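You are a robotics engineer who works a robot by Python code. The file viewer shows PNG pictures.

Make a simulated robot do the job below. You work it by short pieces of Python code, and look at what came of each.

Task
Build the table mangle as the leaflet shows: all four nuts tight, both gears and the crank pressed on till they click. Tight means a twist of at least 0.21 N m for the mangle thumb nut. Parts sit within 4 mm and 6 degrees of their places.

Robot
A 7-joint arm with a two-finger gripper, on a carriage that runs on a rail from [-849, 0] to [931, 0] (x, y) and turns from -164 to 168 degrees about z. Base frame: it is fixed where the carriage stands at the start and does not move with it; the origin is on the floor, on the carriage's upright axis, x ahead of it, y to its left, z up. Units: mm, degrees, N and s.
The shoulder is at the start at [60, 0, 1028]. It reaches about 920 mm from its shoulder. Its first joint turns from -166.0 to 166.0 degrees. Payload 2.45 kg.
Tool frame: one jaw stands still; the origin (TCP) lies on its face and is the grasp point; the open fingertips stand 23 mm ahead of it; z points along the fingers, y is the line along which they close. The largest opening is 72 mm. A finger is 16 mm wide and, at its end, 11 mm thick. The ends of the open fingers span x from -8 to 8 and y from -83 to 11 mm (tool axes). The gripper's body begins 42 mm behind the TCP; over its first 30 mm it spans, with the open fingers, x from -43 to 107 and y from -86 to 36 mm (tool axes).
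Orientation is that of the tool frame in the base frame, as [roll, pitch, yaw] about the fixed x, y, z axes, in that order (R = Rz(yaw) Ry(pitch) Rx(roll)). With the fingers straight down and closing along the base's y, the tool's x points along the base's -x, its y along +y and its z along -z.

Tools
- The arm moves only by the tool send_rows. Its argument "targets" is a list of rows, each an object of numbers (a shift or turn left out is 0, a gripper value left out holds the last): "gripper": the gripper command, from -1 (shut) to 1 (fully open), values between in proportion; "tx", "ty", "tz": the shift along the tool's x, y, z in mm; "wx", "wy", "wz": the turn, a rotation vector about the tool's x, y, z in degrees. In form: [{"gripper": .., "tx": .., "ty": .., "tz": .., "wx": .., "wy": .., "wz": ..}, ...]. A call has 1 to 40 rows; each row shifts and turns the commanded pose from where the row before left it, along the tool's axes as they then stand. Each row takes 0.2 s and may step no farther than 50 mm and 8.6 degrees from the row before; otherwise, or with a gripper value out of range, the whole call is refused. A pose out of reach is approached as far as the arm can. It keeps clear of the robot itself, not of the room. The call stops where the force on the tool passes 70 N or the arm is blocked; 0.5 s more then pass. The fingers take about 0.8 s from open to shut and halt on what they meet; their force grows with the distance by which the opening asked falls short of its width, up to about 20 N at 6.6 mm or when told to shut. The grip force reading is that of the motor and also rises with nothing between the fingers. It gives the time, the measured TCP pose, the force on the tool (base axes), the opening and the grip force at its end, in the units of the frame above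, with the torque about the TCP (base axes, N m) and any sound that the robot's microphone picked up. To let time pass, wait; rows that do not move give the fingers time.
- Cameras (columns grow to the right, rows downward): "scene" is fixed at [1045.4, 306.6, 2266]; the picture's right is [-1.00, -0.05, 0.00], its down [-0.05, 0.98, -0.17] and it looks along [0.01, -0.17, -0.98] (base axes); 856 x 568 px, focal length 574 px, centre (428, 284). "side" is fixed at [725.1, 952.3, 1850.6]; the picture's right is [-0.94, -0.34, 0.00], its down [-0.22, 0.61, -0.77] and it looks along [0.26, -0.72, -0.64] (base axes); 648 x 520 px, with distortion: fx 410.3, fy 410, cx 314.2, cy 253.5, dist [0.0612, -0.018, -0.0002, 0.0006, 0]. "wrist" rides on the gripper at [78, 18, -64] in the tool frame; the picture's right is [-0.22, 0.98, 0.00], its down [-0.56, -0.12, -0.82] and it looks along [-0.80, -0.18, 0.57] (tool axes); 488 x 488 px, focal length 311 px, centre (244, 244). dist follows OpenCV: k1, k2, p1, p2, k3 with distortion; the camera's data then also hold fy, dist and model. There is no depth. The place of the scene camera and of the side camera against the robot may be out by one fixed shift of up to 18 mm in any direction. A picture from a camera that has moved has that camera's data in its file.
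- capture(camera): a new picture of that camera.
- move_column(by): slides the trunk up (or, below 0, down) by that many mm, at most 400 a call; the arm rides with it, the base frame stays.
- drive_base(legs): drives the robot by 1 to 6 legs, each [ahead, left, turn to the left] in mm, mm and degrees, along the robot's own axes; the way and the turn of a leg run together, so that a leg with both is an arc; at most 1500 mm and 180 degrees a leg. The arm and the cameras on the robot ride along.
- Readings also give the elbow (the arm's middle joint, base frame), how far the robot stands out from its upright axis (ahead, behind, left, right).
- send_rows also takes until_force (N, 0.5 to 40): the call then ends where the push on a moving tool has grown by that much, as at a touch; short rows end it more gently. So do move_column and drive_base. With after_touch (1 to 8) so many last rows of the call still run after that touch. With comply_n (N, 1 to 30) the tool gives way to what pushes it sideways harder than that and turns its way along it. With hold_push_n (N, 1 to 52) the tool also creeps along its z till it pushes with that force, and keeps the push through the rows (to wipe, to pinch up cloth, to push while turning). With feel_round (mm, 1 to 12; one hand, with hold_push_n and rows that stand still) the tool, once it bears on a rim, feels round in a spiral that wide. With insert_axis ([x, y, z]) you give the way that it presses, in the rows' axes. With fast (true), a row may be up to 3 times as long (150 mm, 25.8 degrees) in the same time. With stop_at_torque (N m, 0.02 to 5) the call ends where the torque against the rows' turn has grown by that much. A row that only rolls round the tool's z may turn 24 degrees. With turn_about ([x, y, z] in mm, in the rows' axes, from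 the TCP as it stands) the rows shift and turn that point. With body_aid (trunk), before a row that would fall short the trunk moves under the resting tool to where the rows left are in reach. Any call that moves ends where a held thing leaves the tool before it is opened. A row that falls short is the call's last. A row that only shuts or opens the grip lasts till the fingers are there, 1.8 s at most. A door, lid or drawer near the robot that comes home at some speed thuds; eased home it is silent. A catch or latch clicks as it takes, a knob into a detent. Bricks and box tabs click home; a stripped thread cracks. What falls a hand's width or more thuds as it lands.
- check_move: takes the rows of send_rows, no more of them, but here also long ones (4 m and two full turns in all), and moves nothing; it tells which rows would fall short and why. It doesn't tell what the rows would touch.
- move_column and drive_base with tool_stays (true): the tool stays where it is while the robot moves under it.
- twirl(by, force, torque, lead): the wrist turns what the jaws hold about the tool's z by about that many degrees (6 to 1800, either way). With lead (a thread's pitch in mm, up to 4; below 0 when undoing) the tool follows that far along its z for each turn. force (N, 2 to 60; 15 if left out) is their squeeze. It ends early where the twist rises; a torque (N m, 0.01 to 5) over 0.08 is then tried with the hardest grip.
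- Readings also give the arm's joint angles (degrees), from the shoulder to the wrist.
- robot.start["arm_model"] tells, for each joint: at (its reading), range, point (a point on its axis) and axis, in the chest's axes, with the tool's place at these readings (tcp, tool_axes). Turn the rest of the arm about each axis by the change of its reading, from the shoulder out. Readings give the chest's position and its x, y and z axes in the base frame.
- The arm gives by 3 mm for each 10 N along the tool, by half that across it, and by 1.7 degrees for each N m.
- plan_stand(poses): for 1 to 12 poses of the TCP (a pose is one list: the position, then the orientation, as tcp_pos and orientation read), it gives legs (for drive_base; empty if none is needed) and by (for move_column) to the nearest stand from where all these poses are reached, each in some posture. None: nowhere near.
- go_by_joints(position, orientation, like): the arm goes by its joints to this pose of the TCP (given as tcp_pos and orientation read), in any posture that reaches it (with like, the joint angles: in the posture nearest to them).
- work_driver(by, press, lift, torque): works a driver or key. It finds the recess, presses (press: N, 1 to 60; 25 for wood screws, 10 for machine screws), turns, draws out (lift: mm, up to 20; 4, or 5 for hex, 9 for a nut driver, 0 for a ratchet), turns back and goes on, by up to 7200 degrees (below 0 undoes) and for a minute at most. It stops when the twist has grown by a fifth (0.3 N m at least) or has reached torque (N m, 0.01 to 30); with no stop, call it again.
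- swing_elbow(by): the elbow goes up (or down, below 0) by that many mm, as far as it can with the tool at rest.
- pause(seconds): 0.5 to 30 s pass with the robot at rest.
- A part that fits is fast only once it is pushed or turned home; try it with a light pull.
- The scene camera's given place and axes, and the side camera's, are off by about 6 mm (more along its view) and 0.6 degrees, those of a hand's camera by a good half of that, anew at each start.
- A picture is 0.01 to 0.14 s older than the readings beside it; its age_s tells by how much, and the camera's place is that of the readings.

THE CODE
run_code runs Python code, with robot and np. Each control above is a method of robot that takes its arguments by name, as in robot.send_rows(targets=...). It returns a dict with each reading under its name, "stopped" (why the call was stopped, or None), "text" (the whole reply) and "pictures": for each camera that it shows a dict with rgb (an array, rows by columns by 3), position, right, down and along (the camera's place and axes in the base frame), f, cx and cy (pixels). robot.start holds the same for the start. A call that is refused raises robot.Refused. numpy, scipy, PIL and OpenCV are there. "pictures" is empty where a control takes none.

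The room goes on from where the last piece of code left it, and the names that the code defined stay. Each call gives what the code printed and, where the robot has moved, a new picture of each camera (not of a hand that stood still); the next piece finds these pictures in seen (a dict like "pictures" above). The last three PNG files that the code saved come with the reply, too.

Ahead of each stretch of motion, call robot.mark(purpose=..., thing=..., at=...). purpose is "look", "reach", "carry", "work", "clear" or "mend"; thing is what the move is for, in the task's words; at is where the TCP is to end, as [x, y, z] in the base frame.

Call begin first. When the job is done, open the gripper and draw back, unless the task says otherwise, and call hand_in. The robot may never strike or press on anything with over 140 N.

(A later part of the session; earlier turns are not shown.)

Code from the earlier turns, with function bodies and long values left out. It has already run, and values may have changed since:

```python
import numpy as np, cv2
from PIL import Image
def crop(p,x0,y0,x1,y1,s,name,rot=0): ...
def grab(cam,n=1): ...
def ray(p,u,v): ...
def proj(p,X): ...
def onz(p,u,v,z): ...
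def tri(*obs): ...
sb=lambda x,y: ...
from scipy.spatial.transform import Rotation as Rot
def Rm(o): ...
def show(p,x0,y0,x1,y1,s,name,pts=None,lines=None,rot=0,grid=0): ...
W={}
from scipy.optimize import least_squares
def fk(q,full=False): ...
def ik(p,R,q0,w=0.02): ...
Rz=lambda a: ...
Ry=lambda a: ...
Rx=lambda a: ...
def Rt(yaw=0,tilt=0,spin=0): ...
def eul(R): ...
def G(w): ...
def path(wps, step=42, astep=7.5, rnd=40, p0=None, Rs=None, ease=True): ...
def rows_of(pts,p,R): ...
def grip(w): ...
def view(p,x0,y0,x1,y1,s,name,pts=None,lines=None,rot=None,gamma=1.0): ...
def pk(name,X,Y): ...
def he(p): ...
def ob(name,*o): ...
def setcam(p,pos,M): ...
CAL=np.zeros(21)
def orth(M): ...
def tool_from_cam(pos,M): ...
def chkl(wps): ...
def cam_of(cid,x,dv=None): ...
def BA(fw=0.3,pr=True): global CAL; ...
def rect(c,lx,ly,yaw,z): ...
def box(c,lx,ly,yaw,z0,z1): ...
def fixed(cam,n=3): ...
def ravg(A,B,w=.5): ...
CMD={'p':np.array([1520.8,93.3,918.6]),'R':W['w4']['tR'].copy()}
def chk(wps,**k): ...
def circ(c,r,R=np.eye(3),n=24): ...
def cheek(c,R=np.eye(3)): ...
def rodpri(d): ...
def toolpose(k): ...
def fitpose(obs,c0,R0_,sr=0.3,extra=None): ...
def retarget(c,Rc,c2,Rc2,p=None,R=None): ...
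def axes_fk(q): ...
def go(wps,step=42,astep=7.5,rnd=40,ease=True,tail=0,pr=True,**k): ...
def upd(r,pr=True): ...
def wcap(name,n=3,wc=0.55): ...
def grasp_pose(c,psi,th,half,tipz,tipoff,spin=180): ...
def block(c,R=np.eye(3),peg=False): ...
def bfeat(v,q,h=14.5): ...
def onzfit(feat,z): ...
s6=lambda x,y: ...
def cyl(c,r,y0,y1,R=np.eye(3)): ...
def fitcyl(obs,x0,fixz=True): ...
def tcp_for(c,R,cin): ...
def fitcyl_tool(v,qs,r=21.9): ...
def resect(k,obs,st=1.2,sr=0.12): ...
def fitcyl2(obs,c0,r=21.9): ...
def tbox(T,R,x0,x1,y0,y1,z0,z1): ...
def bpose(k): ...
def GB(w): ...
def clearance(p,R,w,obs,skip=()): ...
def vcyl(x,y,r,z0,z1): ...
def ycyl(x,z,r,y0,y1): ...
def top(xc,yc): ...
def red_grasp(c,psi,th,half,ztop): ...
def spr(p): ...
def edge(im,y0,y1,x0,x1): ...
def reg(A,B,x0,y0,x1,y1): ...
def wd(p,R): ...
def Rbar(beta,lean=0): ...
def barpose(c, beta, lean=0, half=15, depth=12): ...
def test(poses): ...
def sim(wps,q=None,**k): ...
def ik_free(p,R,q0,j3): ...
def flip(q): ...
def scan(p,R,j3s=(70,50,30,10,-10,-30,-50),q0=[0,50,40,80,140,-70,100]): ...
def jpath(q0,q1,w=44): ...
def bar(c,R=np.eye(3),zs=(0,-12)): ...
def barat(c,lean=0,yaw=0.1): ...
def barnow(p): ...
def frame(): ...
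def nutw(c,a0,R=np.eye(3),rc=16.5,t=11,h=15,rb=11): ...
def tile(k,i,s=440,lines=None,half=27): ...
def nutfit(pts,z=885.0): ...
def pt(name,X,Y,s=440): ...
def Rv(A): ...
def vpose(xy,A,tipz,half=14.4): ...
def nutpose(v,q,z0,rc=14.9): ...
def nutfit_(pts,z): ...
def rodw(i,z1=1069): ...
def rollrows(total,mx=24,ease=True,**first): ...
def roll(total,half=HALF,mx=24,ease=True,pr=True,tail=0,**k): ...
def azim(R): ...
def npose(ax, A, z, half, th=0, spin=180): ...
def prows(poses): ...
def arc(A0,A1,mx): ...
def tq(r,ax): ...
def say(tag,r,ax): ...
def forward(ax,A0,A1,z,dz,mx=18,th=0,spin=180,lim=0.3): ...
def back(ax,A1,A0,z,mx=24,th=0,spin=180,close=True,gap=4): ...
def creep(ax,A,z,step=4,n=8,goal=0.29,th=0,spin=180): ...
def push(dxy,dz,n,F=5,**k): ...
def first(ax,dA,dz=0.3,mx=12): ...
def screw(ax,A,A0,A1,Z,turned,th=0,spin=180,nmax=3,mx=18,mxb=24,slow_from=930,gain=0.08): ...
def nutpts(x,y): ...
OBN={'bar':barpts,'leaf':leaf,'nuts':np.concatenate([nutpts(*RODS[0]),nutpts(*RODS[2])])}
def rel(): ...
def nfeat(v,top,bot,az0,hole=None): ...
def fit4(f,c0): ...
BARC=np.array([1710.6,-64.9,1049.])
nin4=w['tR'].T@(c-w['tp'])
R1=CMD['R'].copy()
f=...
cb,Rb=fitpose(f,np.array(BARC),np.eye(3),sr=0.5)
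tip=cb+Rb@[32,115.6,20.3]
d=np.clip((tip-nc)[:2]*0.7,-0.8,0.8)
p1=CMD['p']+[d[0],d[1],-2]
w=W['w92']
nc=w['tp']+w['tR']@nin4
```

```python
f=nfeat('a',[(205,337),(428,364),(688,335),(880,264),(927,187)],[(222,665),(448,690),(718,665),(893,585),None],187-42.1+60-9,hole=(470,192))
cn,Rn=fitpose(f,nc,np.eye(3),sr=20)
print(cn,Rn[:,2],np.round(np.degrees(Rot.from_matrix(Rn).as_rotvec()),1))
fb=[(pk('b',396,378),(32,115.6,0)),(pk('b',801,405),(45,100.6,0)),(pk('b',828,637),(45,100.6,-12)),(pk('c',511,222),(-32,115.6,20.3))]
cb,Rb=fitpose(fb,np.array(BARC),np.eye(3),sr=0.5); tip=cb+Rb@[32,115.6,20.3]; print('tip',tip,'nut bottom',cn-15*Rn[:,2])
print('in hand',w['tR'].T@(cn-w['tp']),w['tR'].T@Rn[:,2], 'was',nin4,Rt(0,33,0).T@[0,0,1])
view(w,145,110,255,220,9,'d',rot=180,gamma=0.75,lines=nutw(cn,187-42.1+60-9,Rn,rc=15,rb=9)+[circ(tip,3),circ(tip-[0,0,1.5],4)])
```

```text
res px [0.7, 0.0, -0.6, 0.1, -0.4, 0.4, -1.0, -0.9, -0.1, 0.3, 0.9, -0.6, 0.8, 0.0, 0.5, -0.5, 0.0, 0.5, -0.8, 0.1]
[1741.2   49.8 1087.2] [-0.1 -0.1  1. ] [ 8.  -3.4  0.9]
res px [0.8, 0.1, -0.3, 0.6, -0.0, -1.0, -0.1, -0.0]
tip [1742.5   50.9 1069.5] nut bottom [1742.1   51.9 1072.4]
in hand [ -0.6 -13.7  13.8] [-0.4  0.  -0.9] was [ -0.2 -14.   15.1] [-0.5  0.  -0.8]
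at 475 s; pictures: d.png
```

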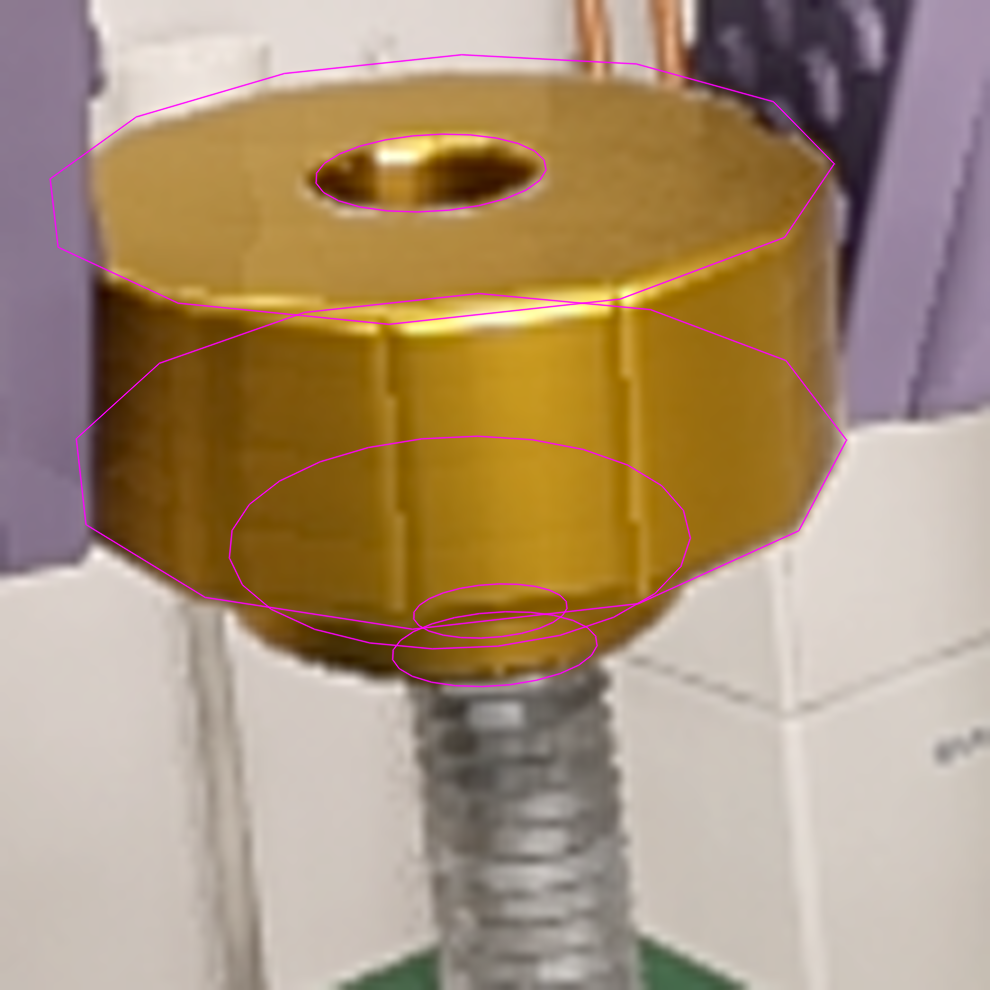

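```python
nin4=w['tR'].T@(cn-w['tp']); nax=w['tR'].T@Rn[:,2]; th4=np.degrees(np.arctan2(-nax[0],-nax[2])); print(nin4,nax.round(3).tolist(),th4)
for a in (70,65,60,50,40,20,0,-15):
    R=Rt(a,th4,0); p=np.array([1742.9,50.8,1089.5])-R@nin4; p2=p-[0,0,21]
    print(a,round(wd(p,R),1),round(wd(p2,R),1),clearance(p2,R,29,OBN))
```

```text
[ -0.6 -13.7  13.8] [-0.411, 0.006, -0.911] 24.29628212019069
70 732.6 728.2 {'bar': ('fix', 7.6), 'leaf': ('fix', 36.2), 'nuts': ('fix', 20.3)}
65 726.6 722.2 {'bar': ('fix', 7.6), 'leaf': ('fix', 34.0), 'nuts': ('fix', 20.6)}
60 721.0 716.5 {'bar': ('mov', 7.6), 'leaf': ('fix', 31.9), 'nuts': ('fix', 21.3)}
50 710.9 706.4 {'bar': ('fix', 7.5), 'leaf': ('fix', 28.5), 'nuts': ('fix', 23.4)}
40 702.9 698.3 {'bar': ('fix', 7.6), 'leaf': ('fix', 26.2), 'nuts': ('fix', 26.2)}
20 694.0 689.4 {'bar': ('fix', 7.5), 'leaf': ('fix', 25.9), 'nuts': ('fix', 34.1)}
0 695.9 691.2 {'bar': ('mov', 7.6), 'leaf': ('fix', 26.5), 'nuts': ('cam', 35.9)}
-15 704.1 699.6 {'bar': ('mov', 7.6), 'leaf': ('body', 16.5), 'nuts': ('mov', 35.9)}
at 475 s; pictures: none, as the robot has not moved
```

```python
A4=62; R2=Rt(A4,th4,0)
p2=np.array([1743.1,50.7,1089.3])-R2@nin4+(CMD['p']-w['tp'])
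robot.mark(purpose='mend',thing='fourth thumb nut',at=np.round(p2,1).tolist())
pm=0.5*(CMD['p']+p2)+[0,0,2.0]
rows,p,R=prows([(CMD['p']+[0,0,2.5],CMD['R']),(pm,ravg(CMD['R'],R2)),(p2,R2),{'tx':0.0},{'tx':0.0}])
r=robot.send_rows(targets=rows); upd(r); CMD['p'],CMD['R']=p,R
wcap('w93'); w=W['w93']; cn=w['tp']+w['tR']@nin4; print(cn)
view(w,135,50,265,220,6,'a',rot=180,gamma=0.75,lines=[[cn+[0,0,5],cn-[0,0,55]]]+[circ(cn-[0,0,z],4) for z in (cn[2]-1068,cn[2]-1048)])
view(w,110,40,260,150,7,'b',rot=180,gamma=0.7)
view(w,320,0,488,150,6,'c',rot=180,gamma=0.8)
```

```text
t 476.4 p [1728.3, 50.6, 1101.6] o [180.0, 24.0, -118.5] F [0.3, 0.3, -1.0] T [0.0, -0.02, 0.02] w 26.8 gf 19.9 q [6.1, 63.2, 20.8, 33.7, -22.6, 85.9, -85.8] ['mean force: [-0.02, -0.53, -0.35]']
w93 cam-cmd [-1.44, -1.66, 0.37] read-cmd [-0.21, -1.12, -0.21]
[1743.1   50.  1089.5]
at 476 s; pictures: scene, wrist, side, a.png, b.png, c.png
```

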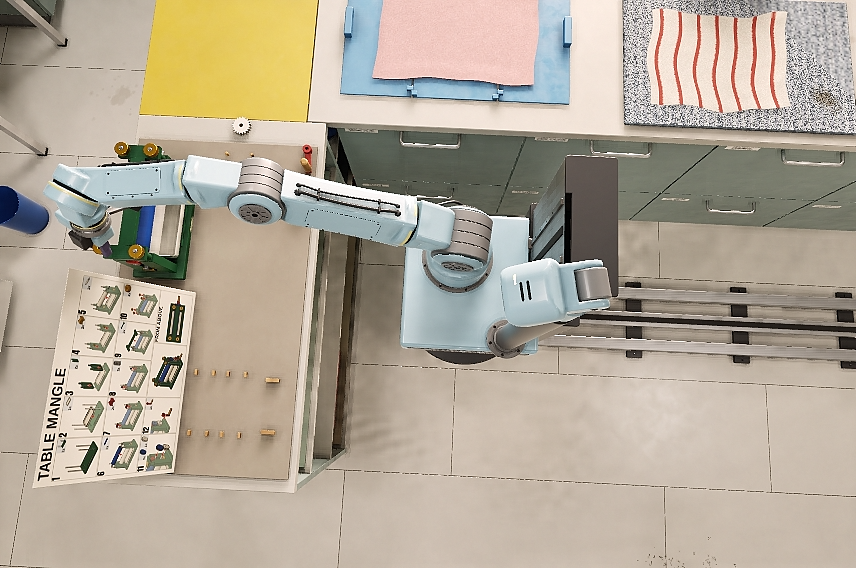

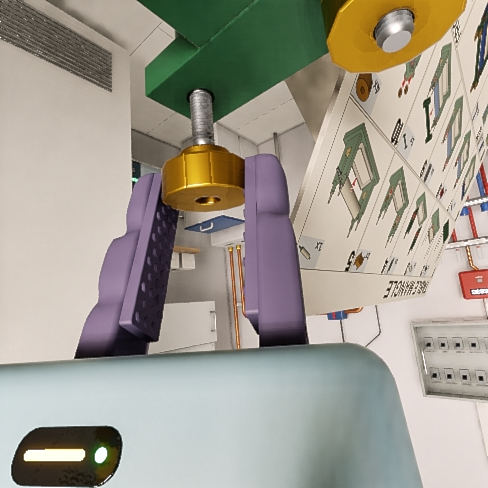

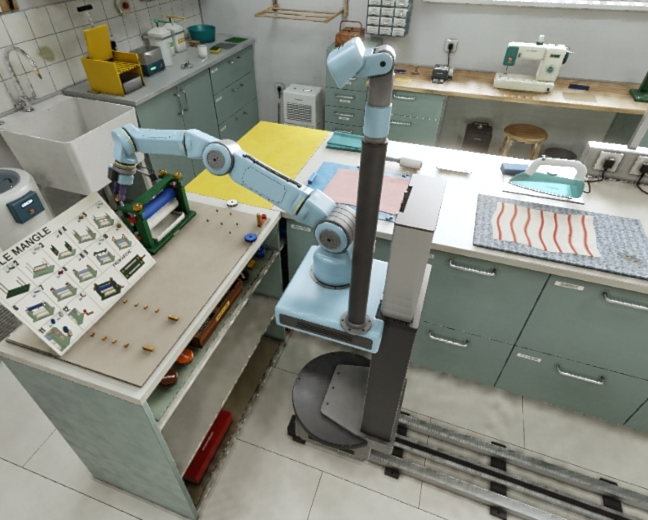

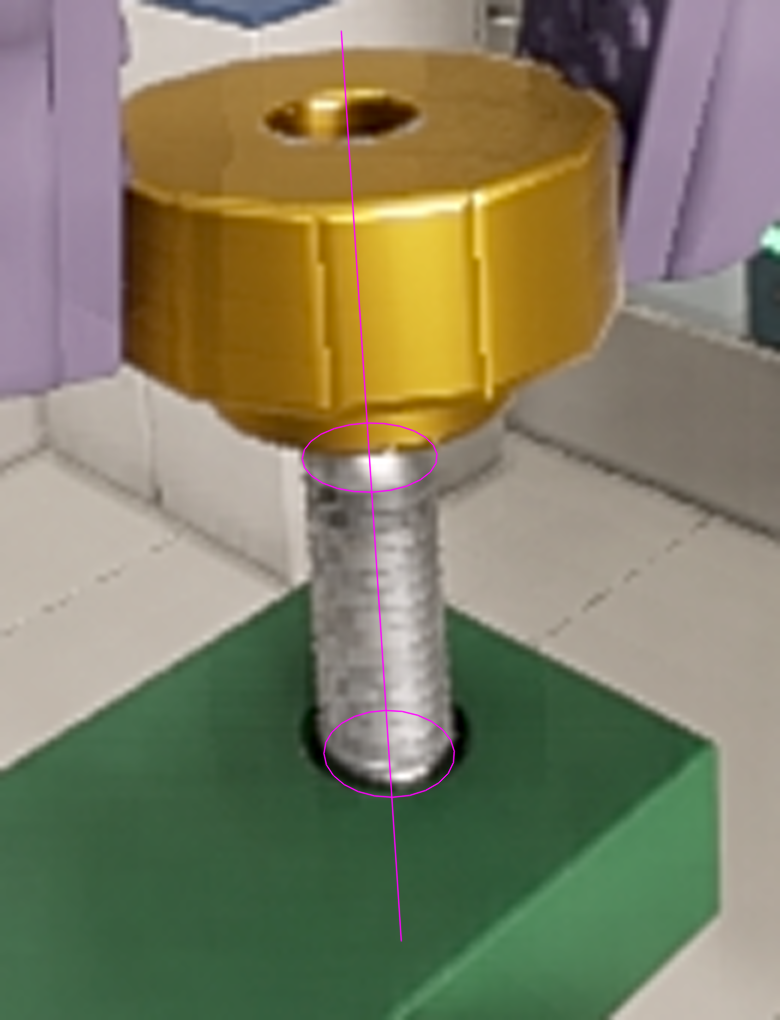

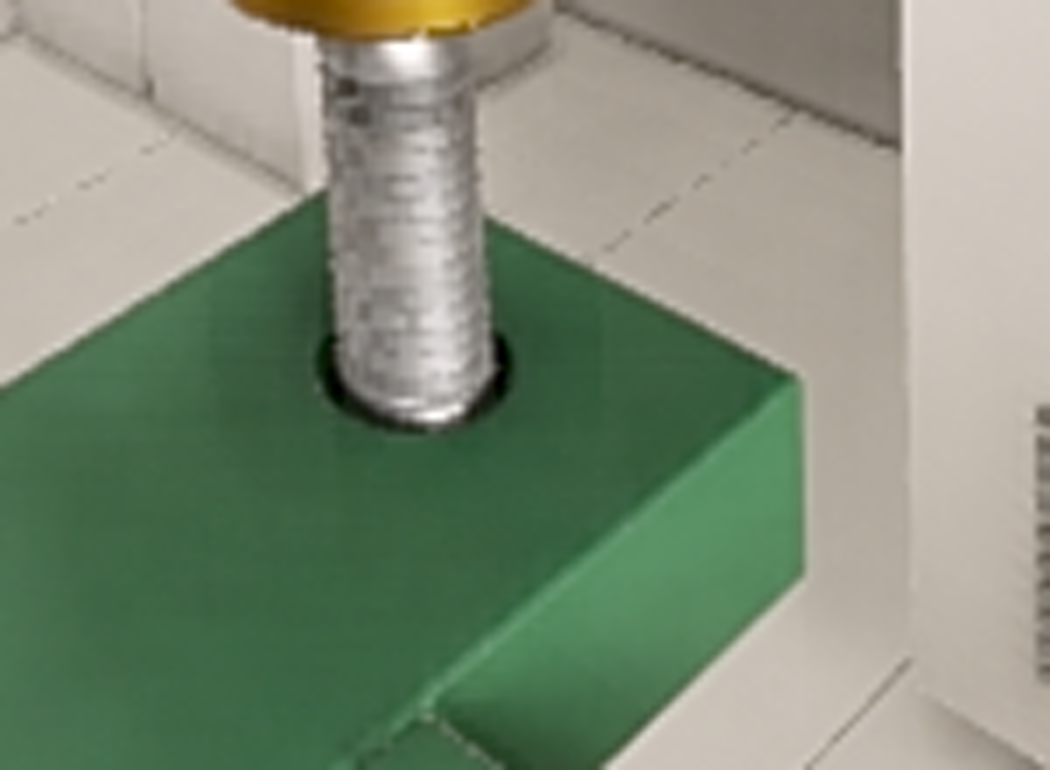

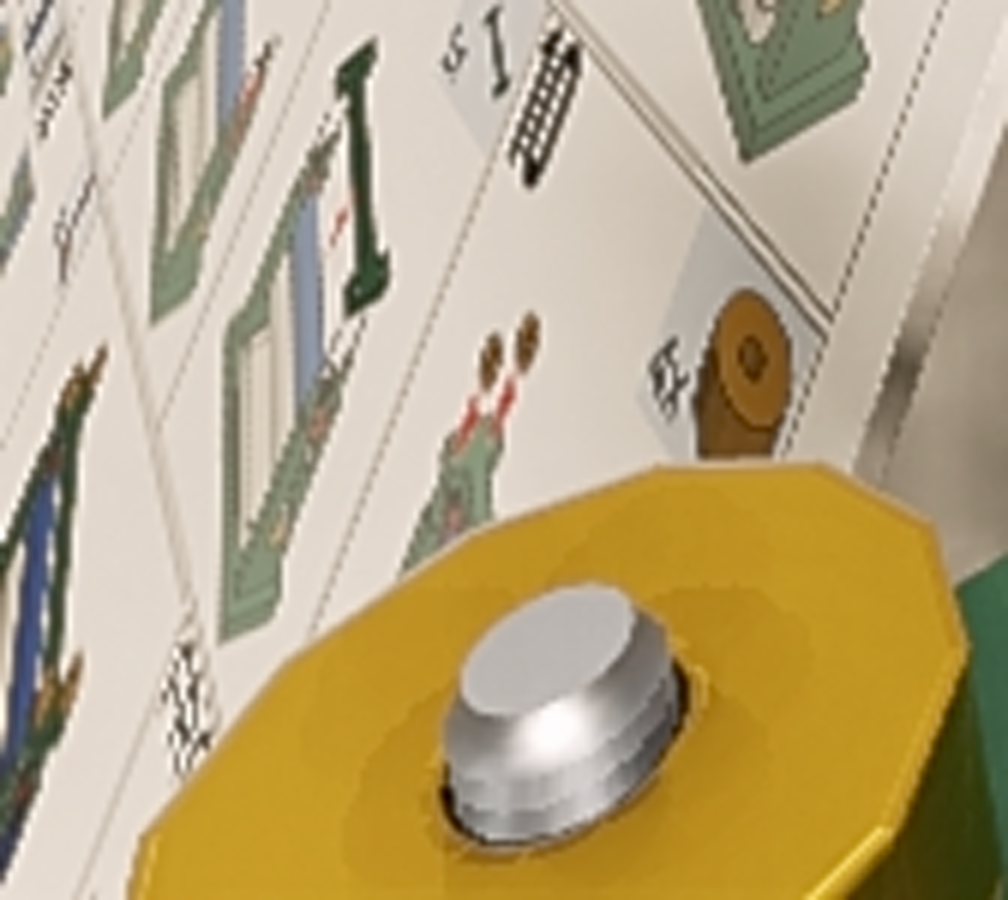

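```python
fb=[(pk('b',414,374),(32,115.6,0)),(pk('b',801,378),(45,100.6,0)),(pk('b',803,574),(45,100.6,-12)),(pk('c',548,652),(-32,115.6,20.3))]
cb,Rb=fitpose(fb,np.array(BARC),np.eye(3),sr=0.5); tip=cb+Rb@[32,115.6,20.3]; print('tip',tip,'nut',cn, (tip-cn)@Rz(A4))
print(onz(*pk('b',414,374),cb[2]) if False else '')
```

```text
res px [0.7, 1.0, 0.1, 0.1, -0.4, -1.0, -0.1, -0.1]
tip [1742.5   50.  1069.9] nut [1743.1   50.  1089.5] [ -0.3   0.6 -19.6]
at 476 s; pictures: none, as the robot has not moved
```

```python
p1=CMD['p']+[-0.2,0.1,0]; R1=CMD['R'].copy()
robot.mark(purpose='carry',thing='fourth thumb nut',at=np.round(p1+[0,0,-20],1).tolist())
r=go([(p1+[0,0,-8],R1)],until_force=3.5,step=1.6,ease=False,rnd=0)
if not r['stopped']:
    r=go([(p1+[0,0,-22],R1)],until_force=4.5,step=3.5,ease=False,rnd=0)
wcap('w94'); w=W['w94']; nc=w['tp']+w['tR']@nin4; print(nc)
view(w,120,90,280,230,6,'a',rot=180,gamma=0.8)
```

```text
t 478.2 p [1727.6, 50.5, 1097.4] o [180.0, 24.0, -118.5] F [-0.9, -0.1, -0.3] T [0.01, 0.01, 0.03] w 26.8 gf 20.1 q [6.2, 63.4, 20.8, 34.0, -22.4, 85.3, -85.7] ["stopped in row 6: the force on the tool changed by as much as was asked; the commanded pose now lies on the row's line, as far along as the tool got"]
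  cmd [1728.4   51.8 1097.4] reading-cmd [-0.8, -1.27, 0.0] [-0.26, 0.14, -0.5]
w94 cam-cmd [-0.25, -1.14, 1.09] read-cmd [-0.8, -1.27, 0.0]
[1743.1   50.1 1085.3]
at 478 s; pictures: scene, wrist, side, a.png
```

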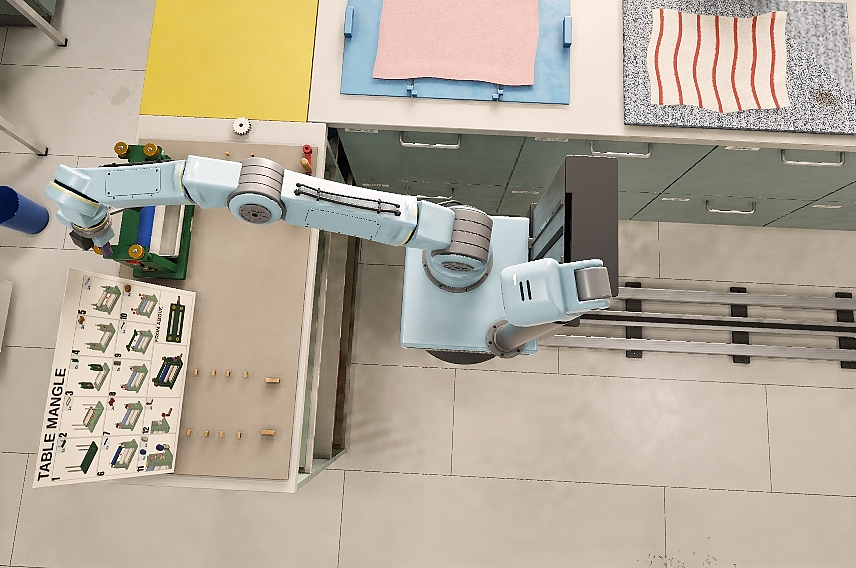

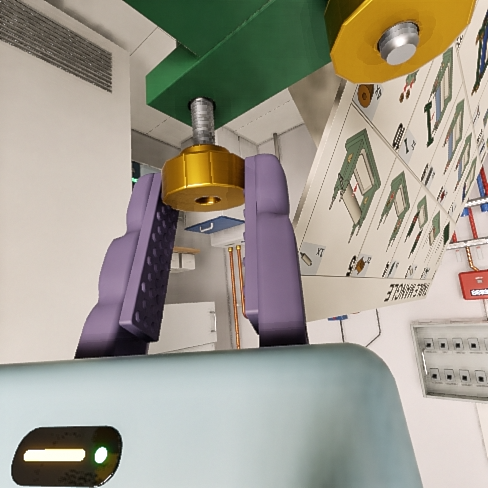

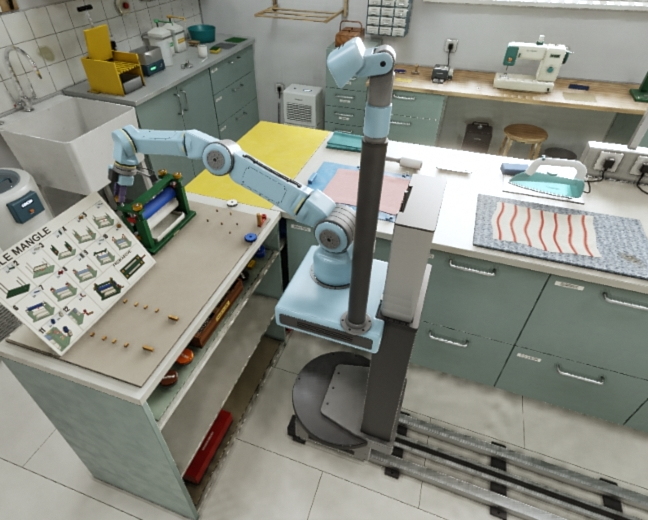

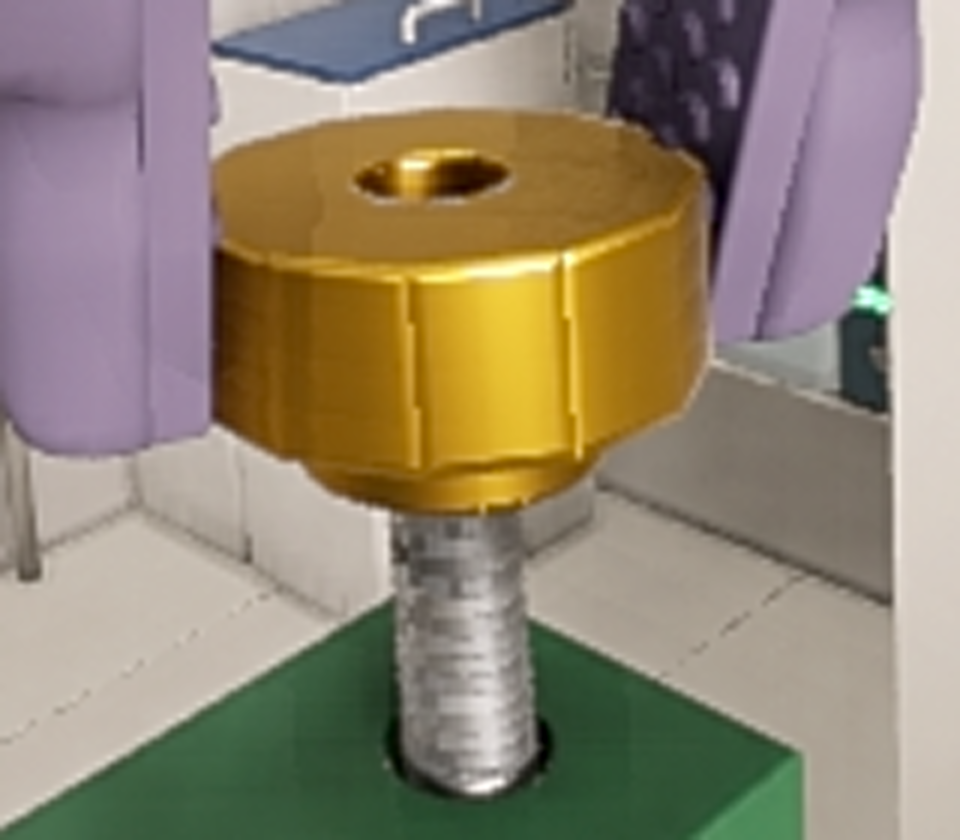

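```python
w['rgb']=grab('wrist',5)['rgb']
view(w,320,0,488,100,6,'c',rot=180,gamma=0.8)
view(w,150,125,255,220,10,'a',rot=180,gamma=0.75)
view(w,130,30,340,150,5,'b',rot=180,gamma=0.7)
print(CAL)
```

```text
[-3.5 -1.6  4.3  0.2 -0.3  0.  -2.7 -1.6 -2.6 -0.3 -0.  -0.1  2.8  2.4
  0.6 -0.2  0.4 -0.1  0.6  2.9 -8.1]
at 478 s; pictures: c.png, a.png, b.png
```

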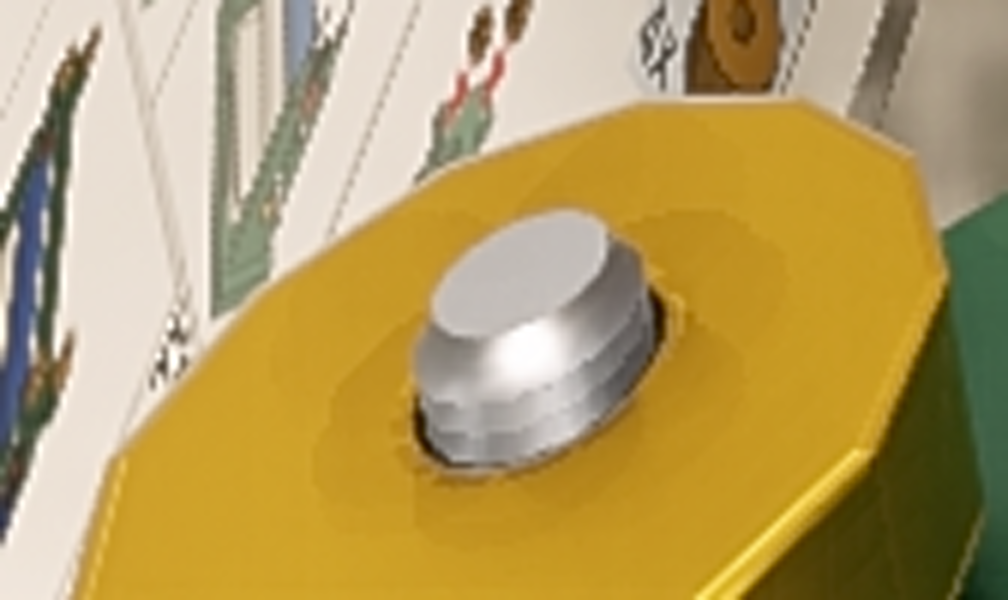

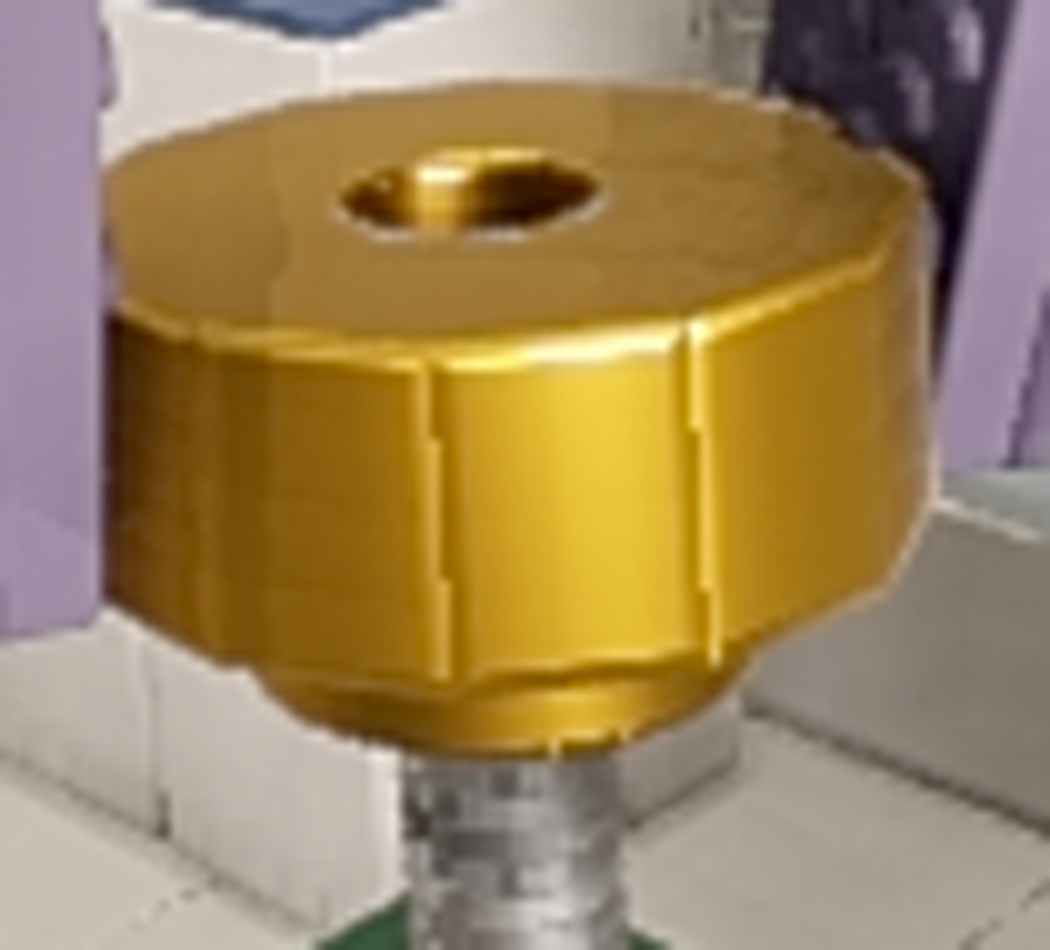

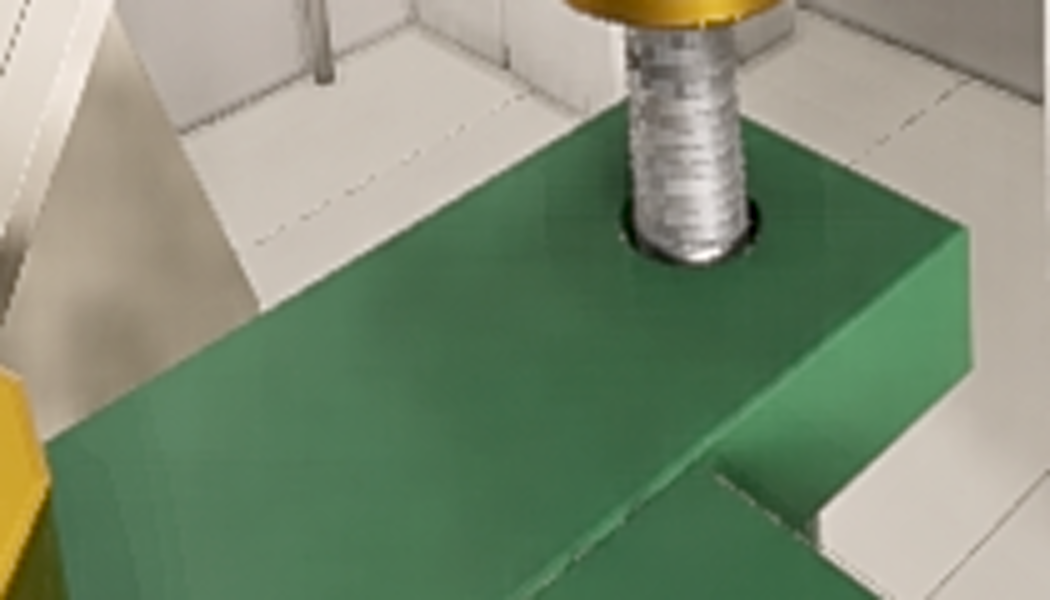

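```python
fb=[(pk('b',691,224),(32,115.6,0)),(pk('b',967,229),(45,100.6,0)),(pk('b',973,368),(45,100.6,-12)),(pk('c',521,274),(-32,115.6,20.3))]
cb,Rb=fitpose(fb,np.array(BARC),np.eye(3),sr=0.5); tip=cb+Rb@[32,115.6,20.3]; t2=cb+Rb@[-32,115.6,20.3]; print('tip',tip,t2,'cam',w['position'])
top=[(865,460),(945,277),(918,157),(800,98),(635,102),(452,167),(262,293),(113,458)]
f=nfeat('c',top,[None,(980,515)]+[None]*6,-15,hole=(545,375))
c2=fit4(f,t2-[0,0,4.4]); print(c2, np.linalg.norm((c2-w['position'])[:2])/np.linalg.norm((t2-w['position'])[:2]))
f=nfeat('a',[(205,337),(428,364),(688,335),(880,264),(927,187)],[(222,665),(448,690),(718,665),(893,585),None],187-42.1+60-9-8,hole=(470,192))
cn,Rn=fitpose(f,nc,np.eye(3),sr=20); print(cn,np.round(Rn[:,2],3).tolist(), cn-16*Rn[:,2])
u=(tip-w['position'])[:2]; print('dist',np.linalg.norm(u),'dir',np.degrees(np.arctan2(u[1],u[0])))
```

```text
res px [0.8, 0.5, -0.3, 0.3, 0.0, -1.5, -0.1, -0.1]
tip [1742.2   50.1 1069.2] [1678.2   50.2 1069.2] cam [1669.8  -22.  1121.7]
res [-0.3, 0.2, 0.2, -1.0, -0.4, 0.2, 1.0, -0.3, -0.2, -0.1, -0.7, -0.0, 0.2, -0.0, 0.0, 0.4, -0.0, -0.3, 0.4, 1.1] rot [-44.7   0.2  -0.1]
[1678.2   50.5 1064.8] 1.0039122301654637
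res px [0.7, 0.0, -0.6, 0.1, -0.4, 0.4, -1.0, -0.9, -0.1, 0.3, 0.9, -0.6, 0.8, 0.0, 0.5, -0.5, 0.0, 0.5, -0.8, 0.2]
[1743.1   50.1 1085.3] [-0.003, 0.007, 1.0] [1743.1   50.  1069.3]
dist 102.17790623652778 dir 44.92696146325892
at 478 s; pictures: none, as the robot has not moved
```

```python
from scipy.spatial import ConvexHull
def contour(p,box_,thr=0.5):
    x0,y0,x1,y1=box_; im=np.asarray(p['rgb']).astype(np.float32)[y0:y1,x0:x1]
    im=cv2.resize(im,None,fx=8,fy=8,interpolation=cv2.INTER_LINEAR)
    s=(im[...,0]-im[...,2])/(im[...,0]+8)
    m=(s>thr).astype(np.uint8)
    cs,_=cv2.findContours(m,cv2.RETR_EXTERNAL,cv2.CHAIN_APPROX_NONE); c=max(cs,key=len)[::10,0,:]
    return np.c_[x0+(c[:,0]+.5)/8,y0+(c[:,1]+.5)/8]
def sdist(Q,P):
    h=ConvexHull(P); return (Q@h.equations[:,:2].T+h.equations[:,2]).max(1)
def nutsil(p,c,R,az,T,rb,H,bv=0.5):
    a=np.radians(az+30*np.arange(12)); ring=lambda r,z:np.c_[r*np.cos(a),r*np.sin(a),np.full(12,z)]
    K=np.r_[ring(15-bv,0),ring(15,-bv),ring(15,-T+bv),ring(15-bv,-T)]
    b=np.linspace(0,2*np.pi,48,endpoint=False); B=np.r_[np.c_[rb*np.cos(b),rb*np.sin(b),np.full(48,-T)],np.c_[rb*np.cos(b),rb*np.sin(b),np.full(48,-H)]]
    return proj(p,c+K@R.T),proj(p,c+B@R.T)
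def showc(p,Q,box_,name):
    x0,y0,x1,y1=box_; s=8
    im=np.ascontiguousarray(cv2.resize(np.asarray(p['rgb']).astype(np.uint8)[y0:y1,x0:x1],None,fx=s,fy=s,interpolation=cv2.INTER_CUBIC))
    for q in Q: cv2.circle(im,(int((q[0]-x0)*s),int((q[1]-y0)*s)),2,(255,0,255),-1)
    Image.fromarray(im[::-1,::-1].copy()).save(name+'.png')
Q88=contour(W['w88'],(132,40,252,150),0.42); showc(W['w88'],Q88,(132,40,252,150),'a')
Q94=contour(W['w94'],(150,125,255,220),0.42); showc(W['w94'],Q94,(150,125,255,220),'b')
Q91=contour(W['w91'],(150,125,255,220),0.42); showc(W['w91'],Q91,(150,125,255,220),'c')
```

```text
at 478 s; pictures: a.png, b.png, c.png
```

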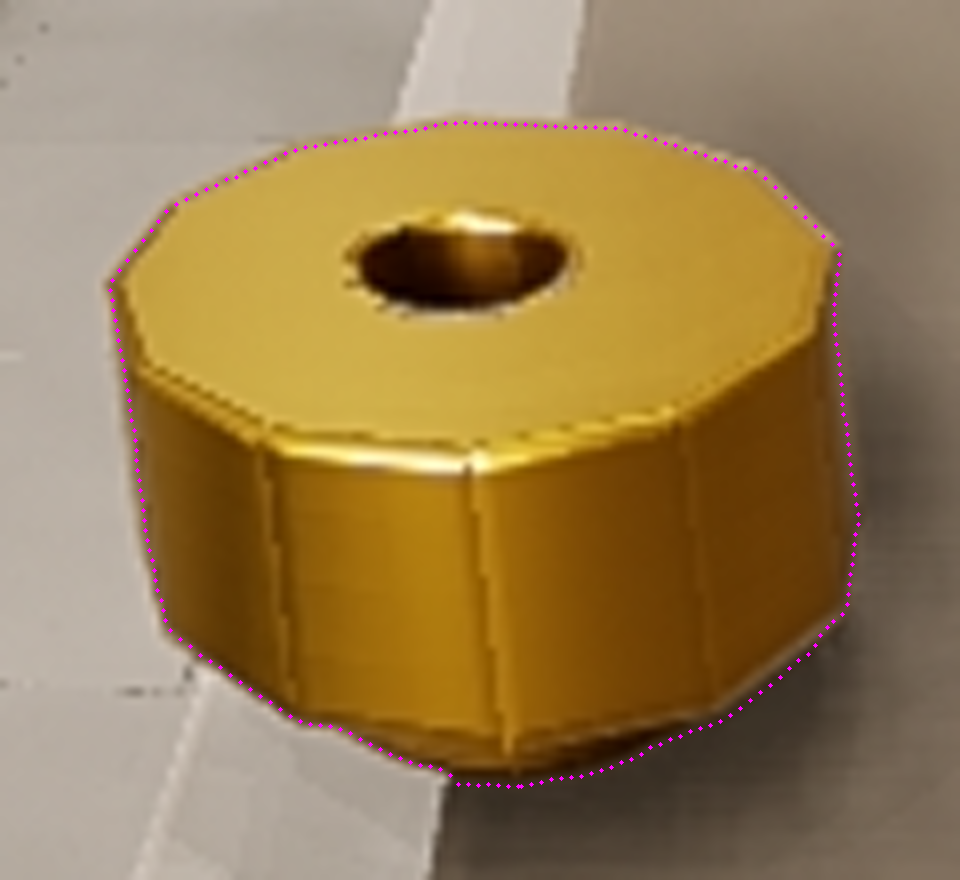

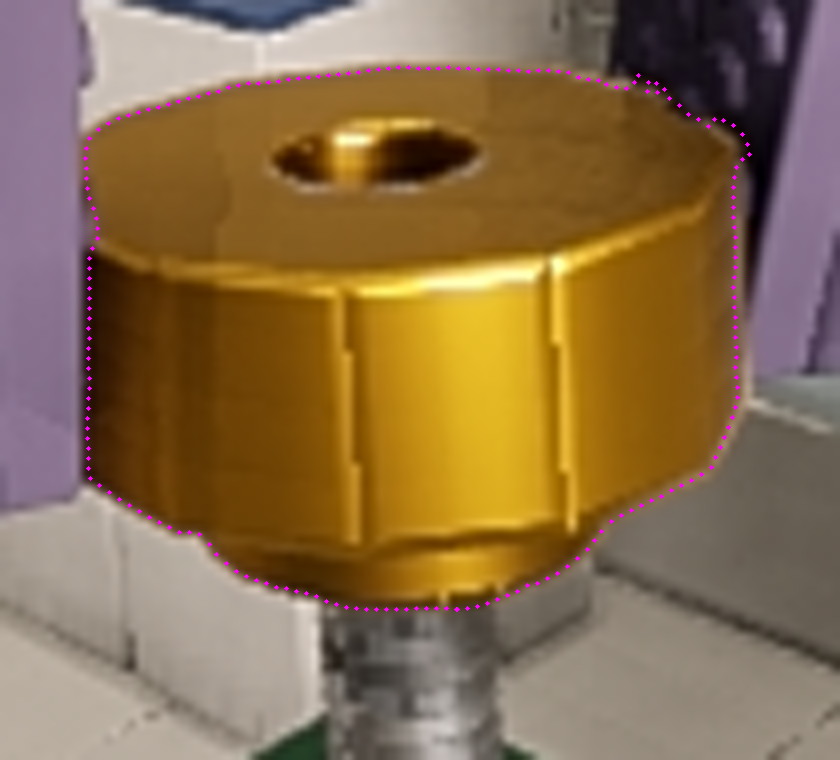

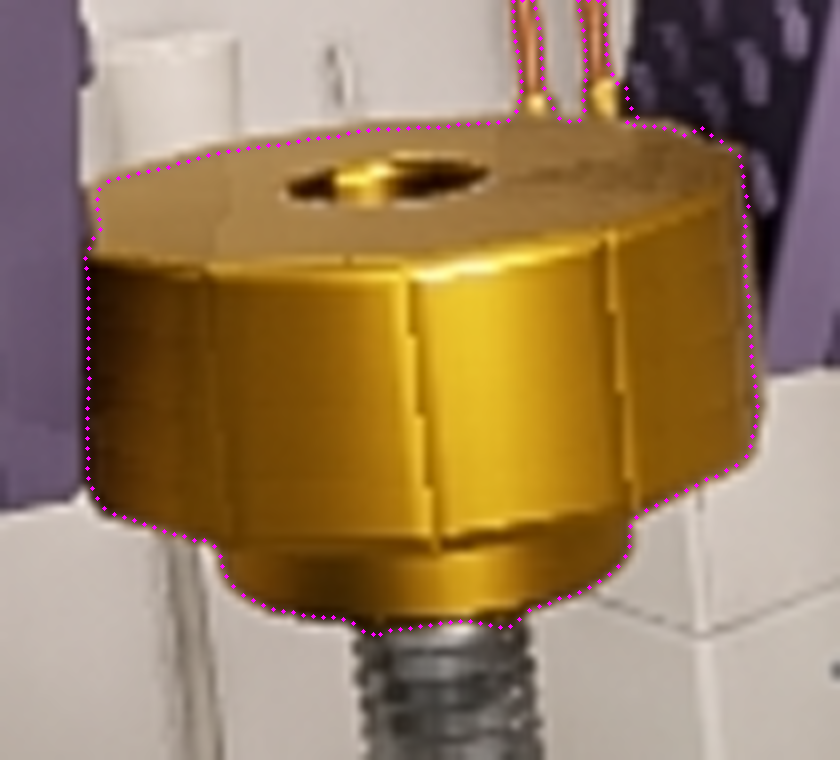

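```python
Q90=contour(W['w90'],(150,125,255,220),0.42)
Q94s=Q94[(Q94[:,0]<241.5)&~((Q94[:,0]<178)&(Q94[:,1]>196))]
Q90s=Q90[(Q90[:,0]<241)&~((Q90[:,0]<192)&(Q90[:,1]>199))]
Q88s=Q88[~((Q88[:,0]<198)&(Q88[:,1]<76))]
view(w,150,125,255,220,10,'a',rot=180,gamma=0.75)
e94=[(pk('a',433,470),1),(pk('a',443,630),1),(pk('a',697,380),2),(pk('a',712,620),2)]
items=[(W['w88'],Q88s,np.array([1356.9,123.5,884.2]),187.1,0.5),(W['w90'],Q90s,np.array([1744.9,52.8,1095.9]),187-42.1,1.0),(W['w94'],Q94s,cn,187-42.1+60-9-8,10)]
def res(z,fix=None):
    T,rb,H,bv=z[:4]; out=[]
    for i,(p,Q,c,az,sr) in enumerate(items):
        y=z[4+6*i:10+6*i]; R=Rot.from_rotvec(np.radians([y[4],y[5],0])).as_matrix()
        K,B=nutsil(p,c+y[:3],R,az+y[3],T,rb,H,bv)
        out.append(np.minimum(sdist(Q,K),sdist(Q,B))/0.6); out.append(y[4:6]/sr)
        if i==2:
            for (pp,u,v),k in e94:
                a=np.radians(az+y[3]+30*k); E=proj(p,c+y[:3]+np.array([[15*np.cos(a),15*np.sin(a),zz] for zz in(0,-T)])@R.T)
                d=E[1]-E[0]; d/=np.linalg.norm(d); out.append([((u-E[0][0])*d[1]-(v-E[0][1])*d[0])/0.25])
    if fix is not None: out.append((z[:4]-fix)/np.array([.01,.01,.01,.3]))
    return np.concatenate(out)
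for fix in (None,np.array([12,9,16,.5])):
    s=least_squares(res,np.r_[12,9,16,.5,np.zeros(18)],loss='soft_l1',args=(fix,))
    print(np.round(s.x[:4],2).tolist(),s.cost)
    for i,it in enumerate(items):
        y=s.x[4+6*i:10+6*i]; R=Rot.from_rotvec(np.radians([y[4],y[5],0])).as_matrix(); print('  ',np.round(y,2).tolist(),it[2]+y[:3]-s.x[2]*R[:,2])
```

```text
[10.82, 8.88, 15.97, 0.0] 63.72936759018221
   [-0.13, 0.76, -0.57, -0.09, 0.16, 0.0] [1356.8  124.3  867.7]
   [0.16, 0.61, -0.49, 0.09, -0.03, 0.43] [1744.9   53.4 1079.4]
   [0.33, 0.72, -0.92, 0.53, -0.67, 0.48] [1743.3   50.6 1068.4]
[11.99, 9.0, 16.39, 0.63] 120.16736895941287
   [-0.28, 1.19, -0.27, -1.82, -0.64, -0.3] [1356.7  124.5  867.5]
   [0.94, 1.51, -0.39, -0.39, -0.74, 1.13] [1745.5   54.1 1079.1]
   [0.58, 0.99, -0.54, 1.73, -1.71, 1.42] [1743.3   50.6 1068.4]
at 478 s; pictures: a.png
```

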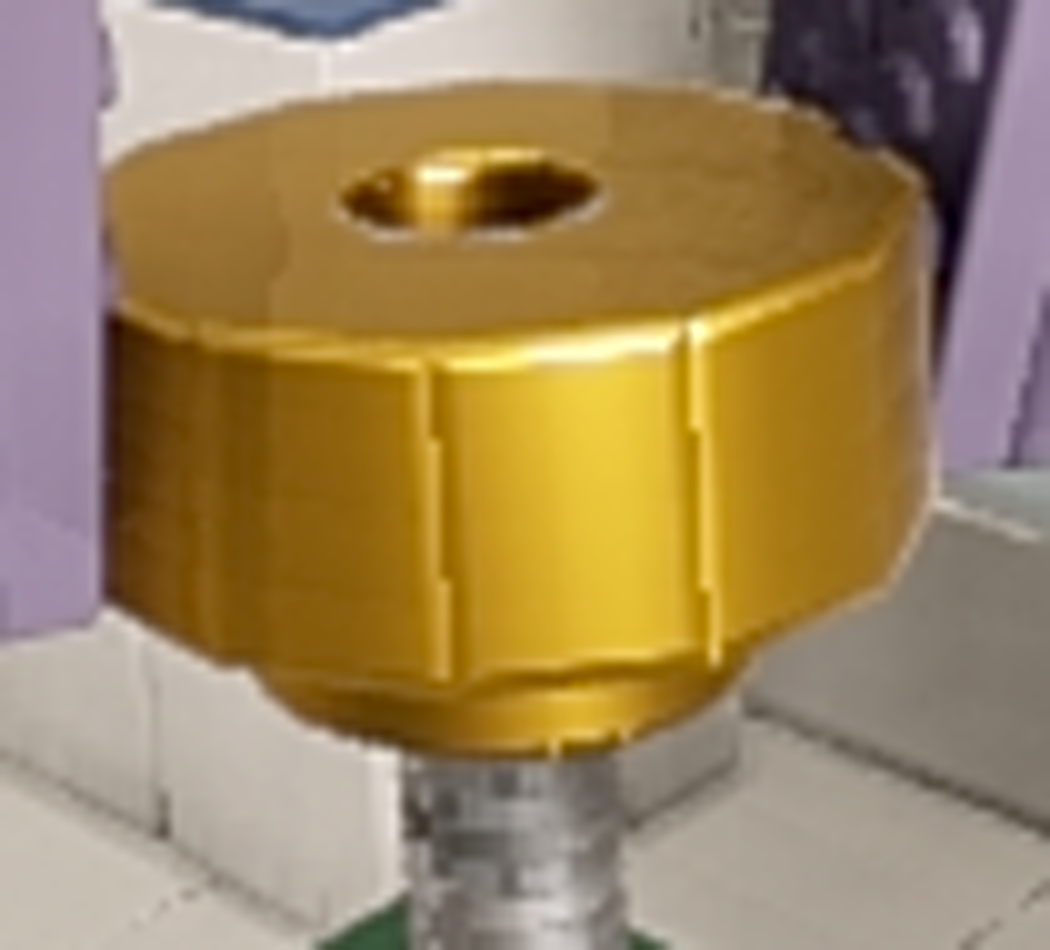

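```python
p1=CMD['p']+[-0.85,-0.65,0.3]; R1=CMD['R'].copy()
robot.mark(purpose='carry',thing='fourth thumb nut',at=np.round(p1+[0,0,-16],1).tolist())
r=go([(p1,R1),(p1+[0,0,-5],R1)],until_force=3.5,step=1.3,ease=False,rnd=0)
if not r['stopped']:
    r=go([(p1+[0,0,-19],R1)],until_force=4.5,step=3,ease=False,rnd=0)
wcap('w95'); w=W['w95']; nc=w['tp']+w['tR']@nin4; print(nc)
view(w,120,90,280,230,6,'a',rot=180,gamma=0.8)
```

```text
t 479.9 p [1726.0, 49.8, 1098.2] o [180.0, 24.0, -118.5] F [0.4, -0.5, -0.9] T [-0.01, 0.02, 0.01] w 26.8 gf 19.6 q [6.4, 63.0, 20.9, 34.7, -22.2, 84.9, -85.7] ["stopped in row 5: the force on the tool changed by as much as was asked; the commanded pose now lies on the row's line, as far along as the tool got"]
  cmd [1727.5   51.1 1097.6] reading-cmd [-1.55, -1.32, 0.62] [-0.26, 0.14, -0.5]
w95 cam-cmd [-0.68, 0.58, 1.31] read-cmd [-1.55, -1.32, 0.62]
[1742.    49.8 1085.7]
at 480 s; pictures: scene, wrist, side, a.png
```

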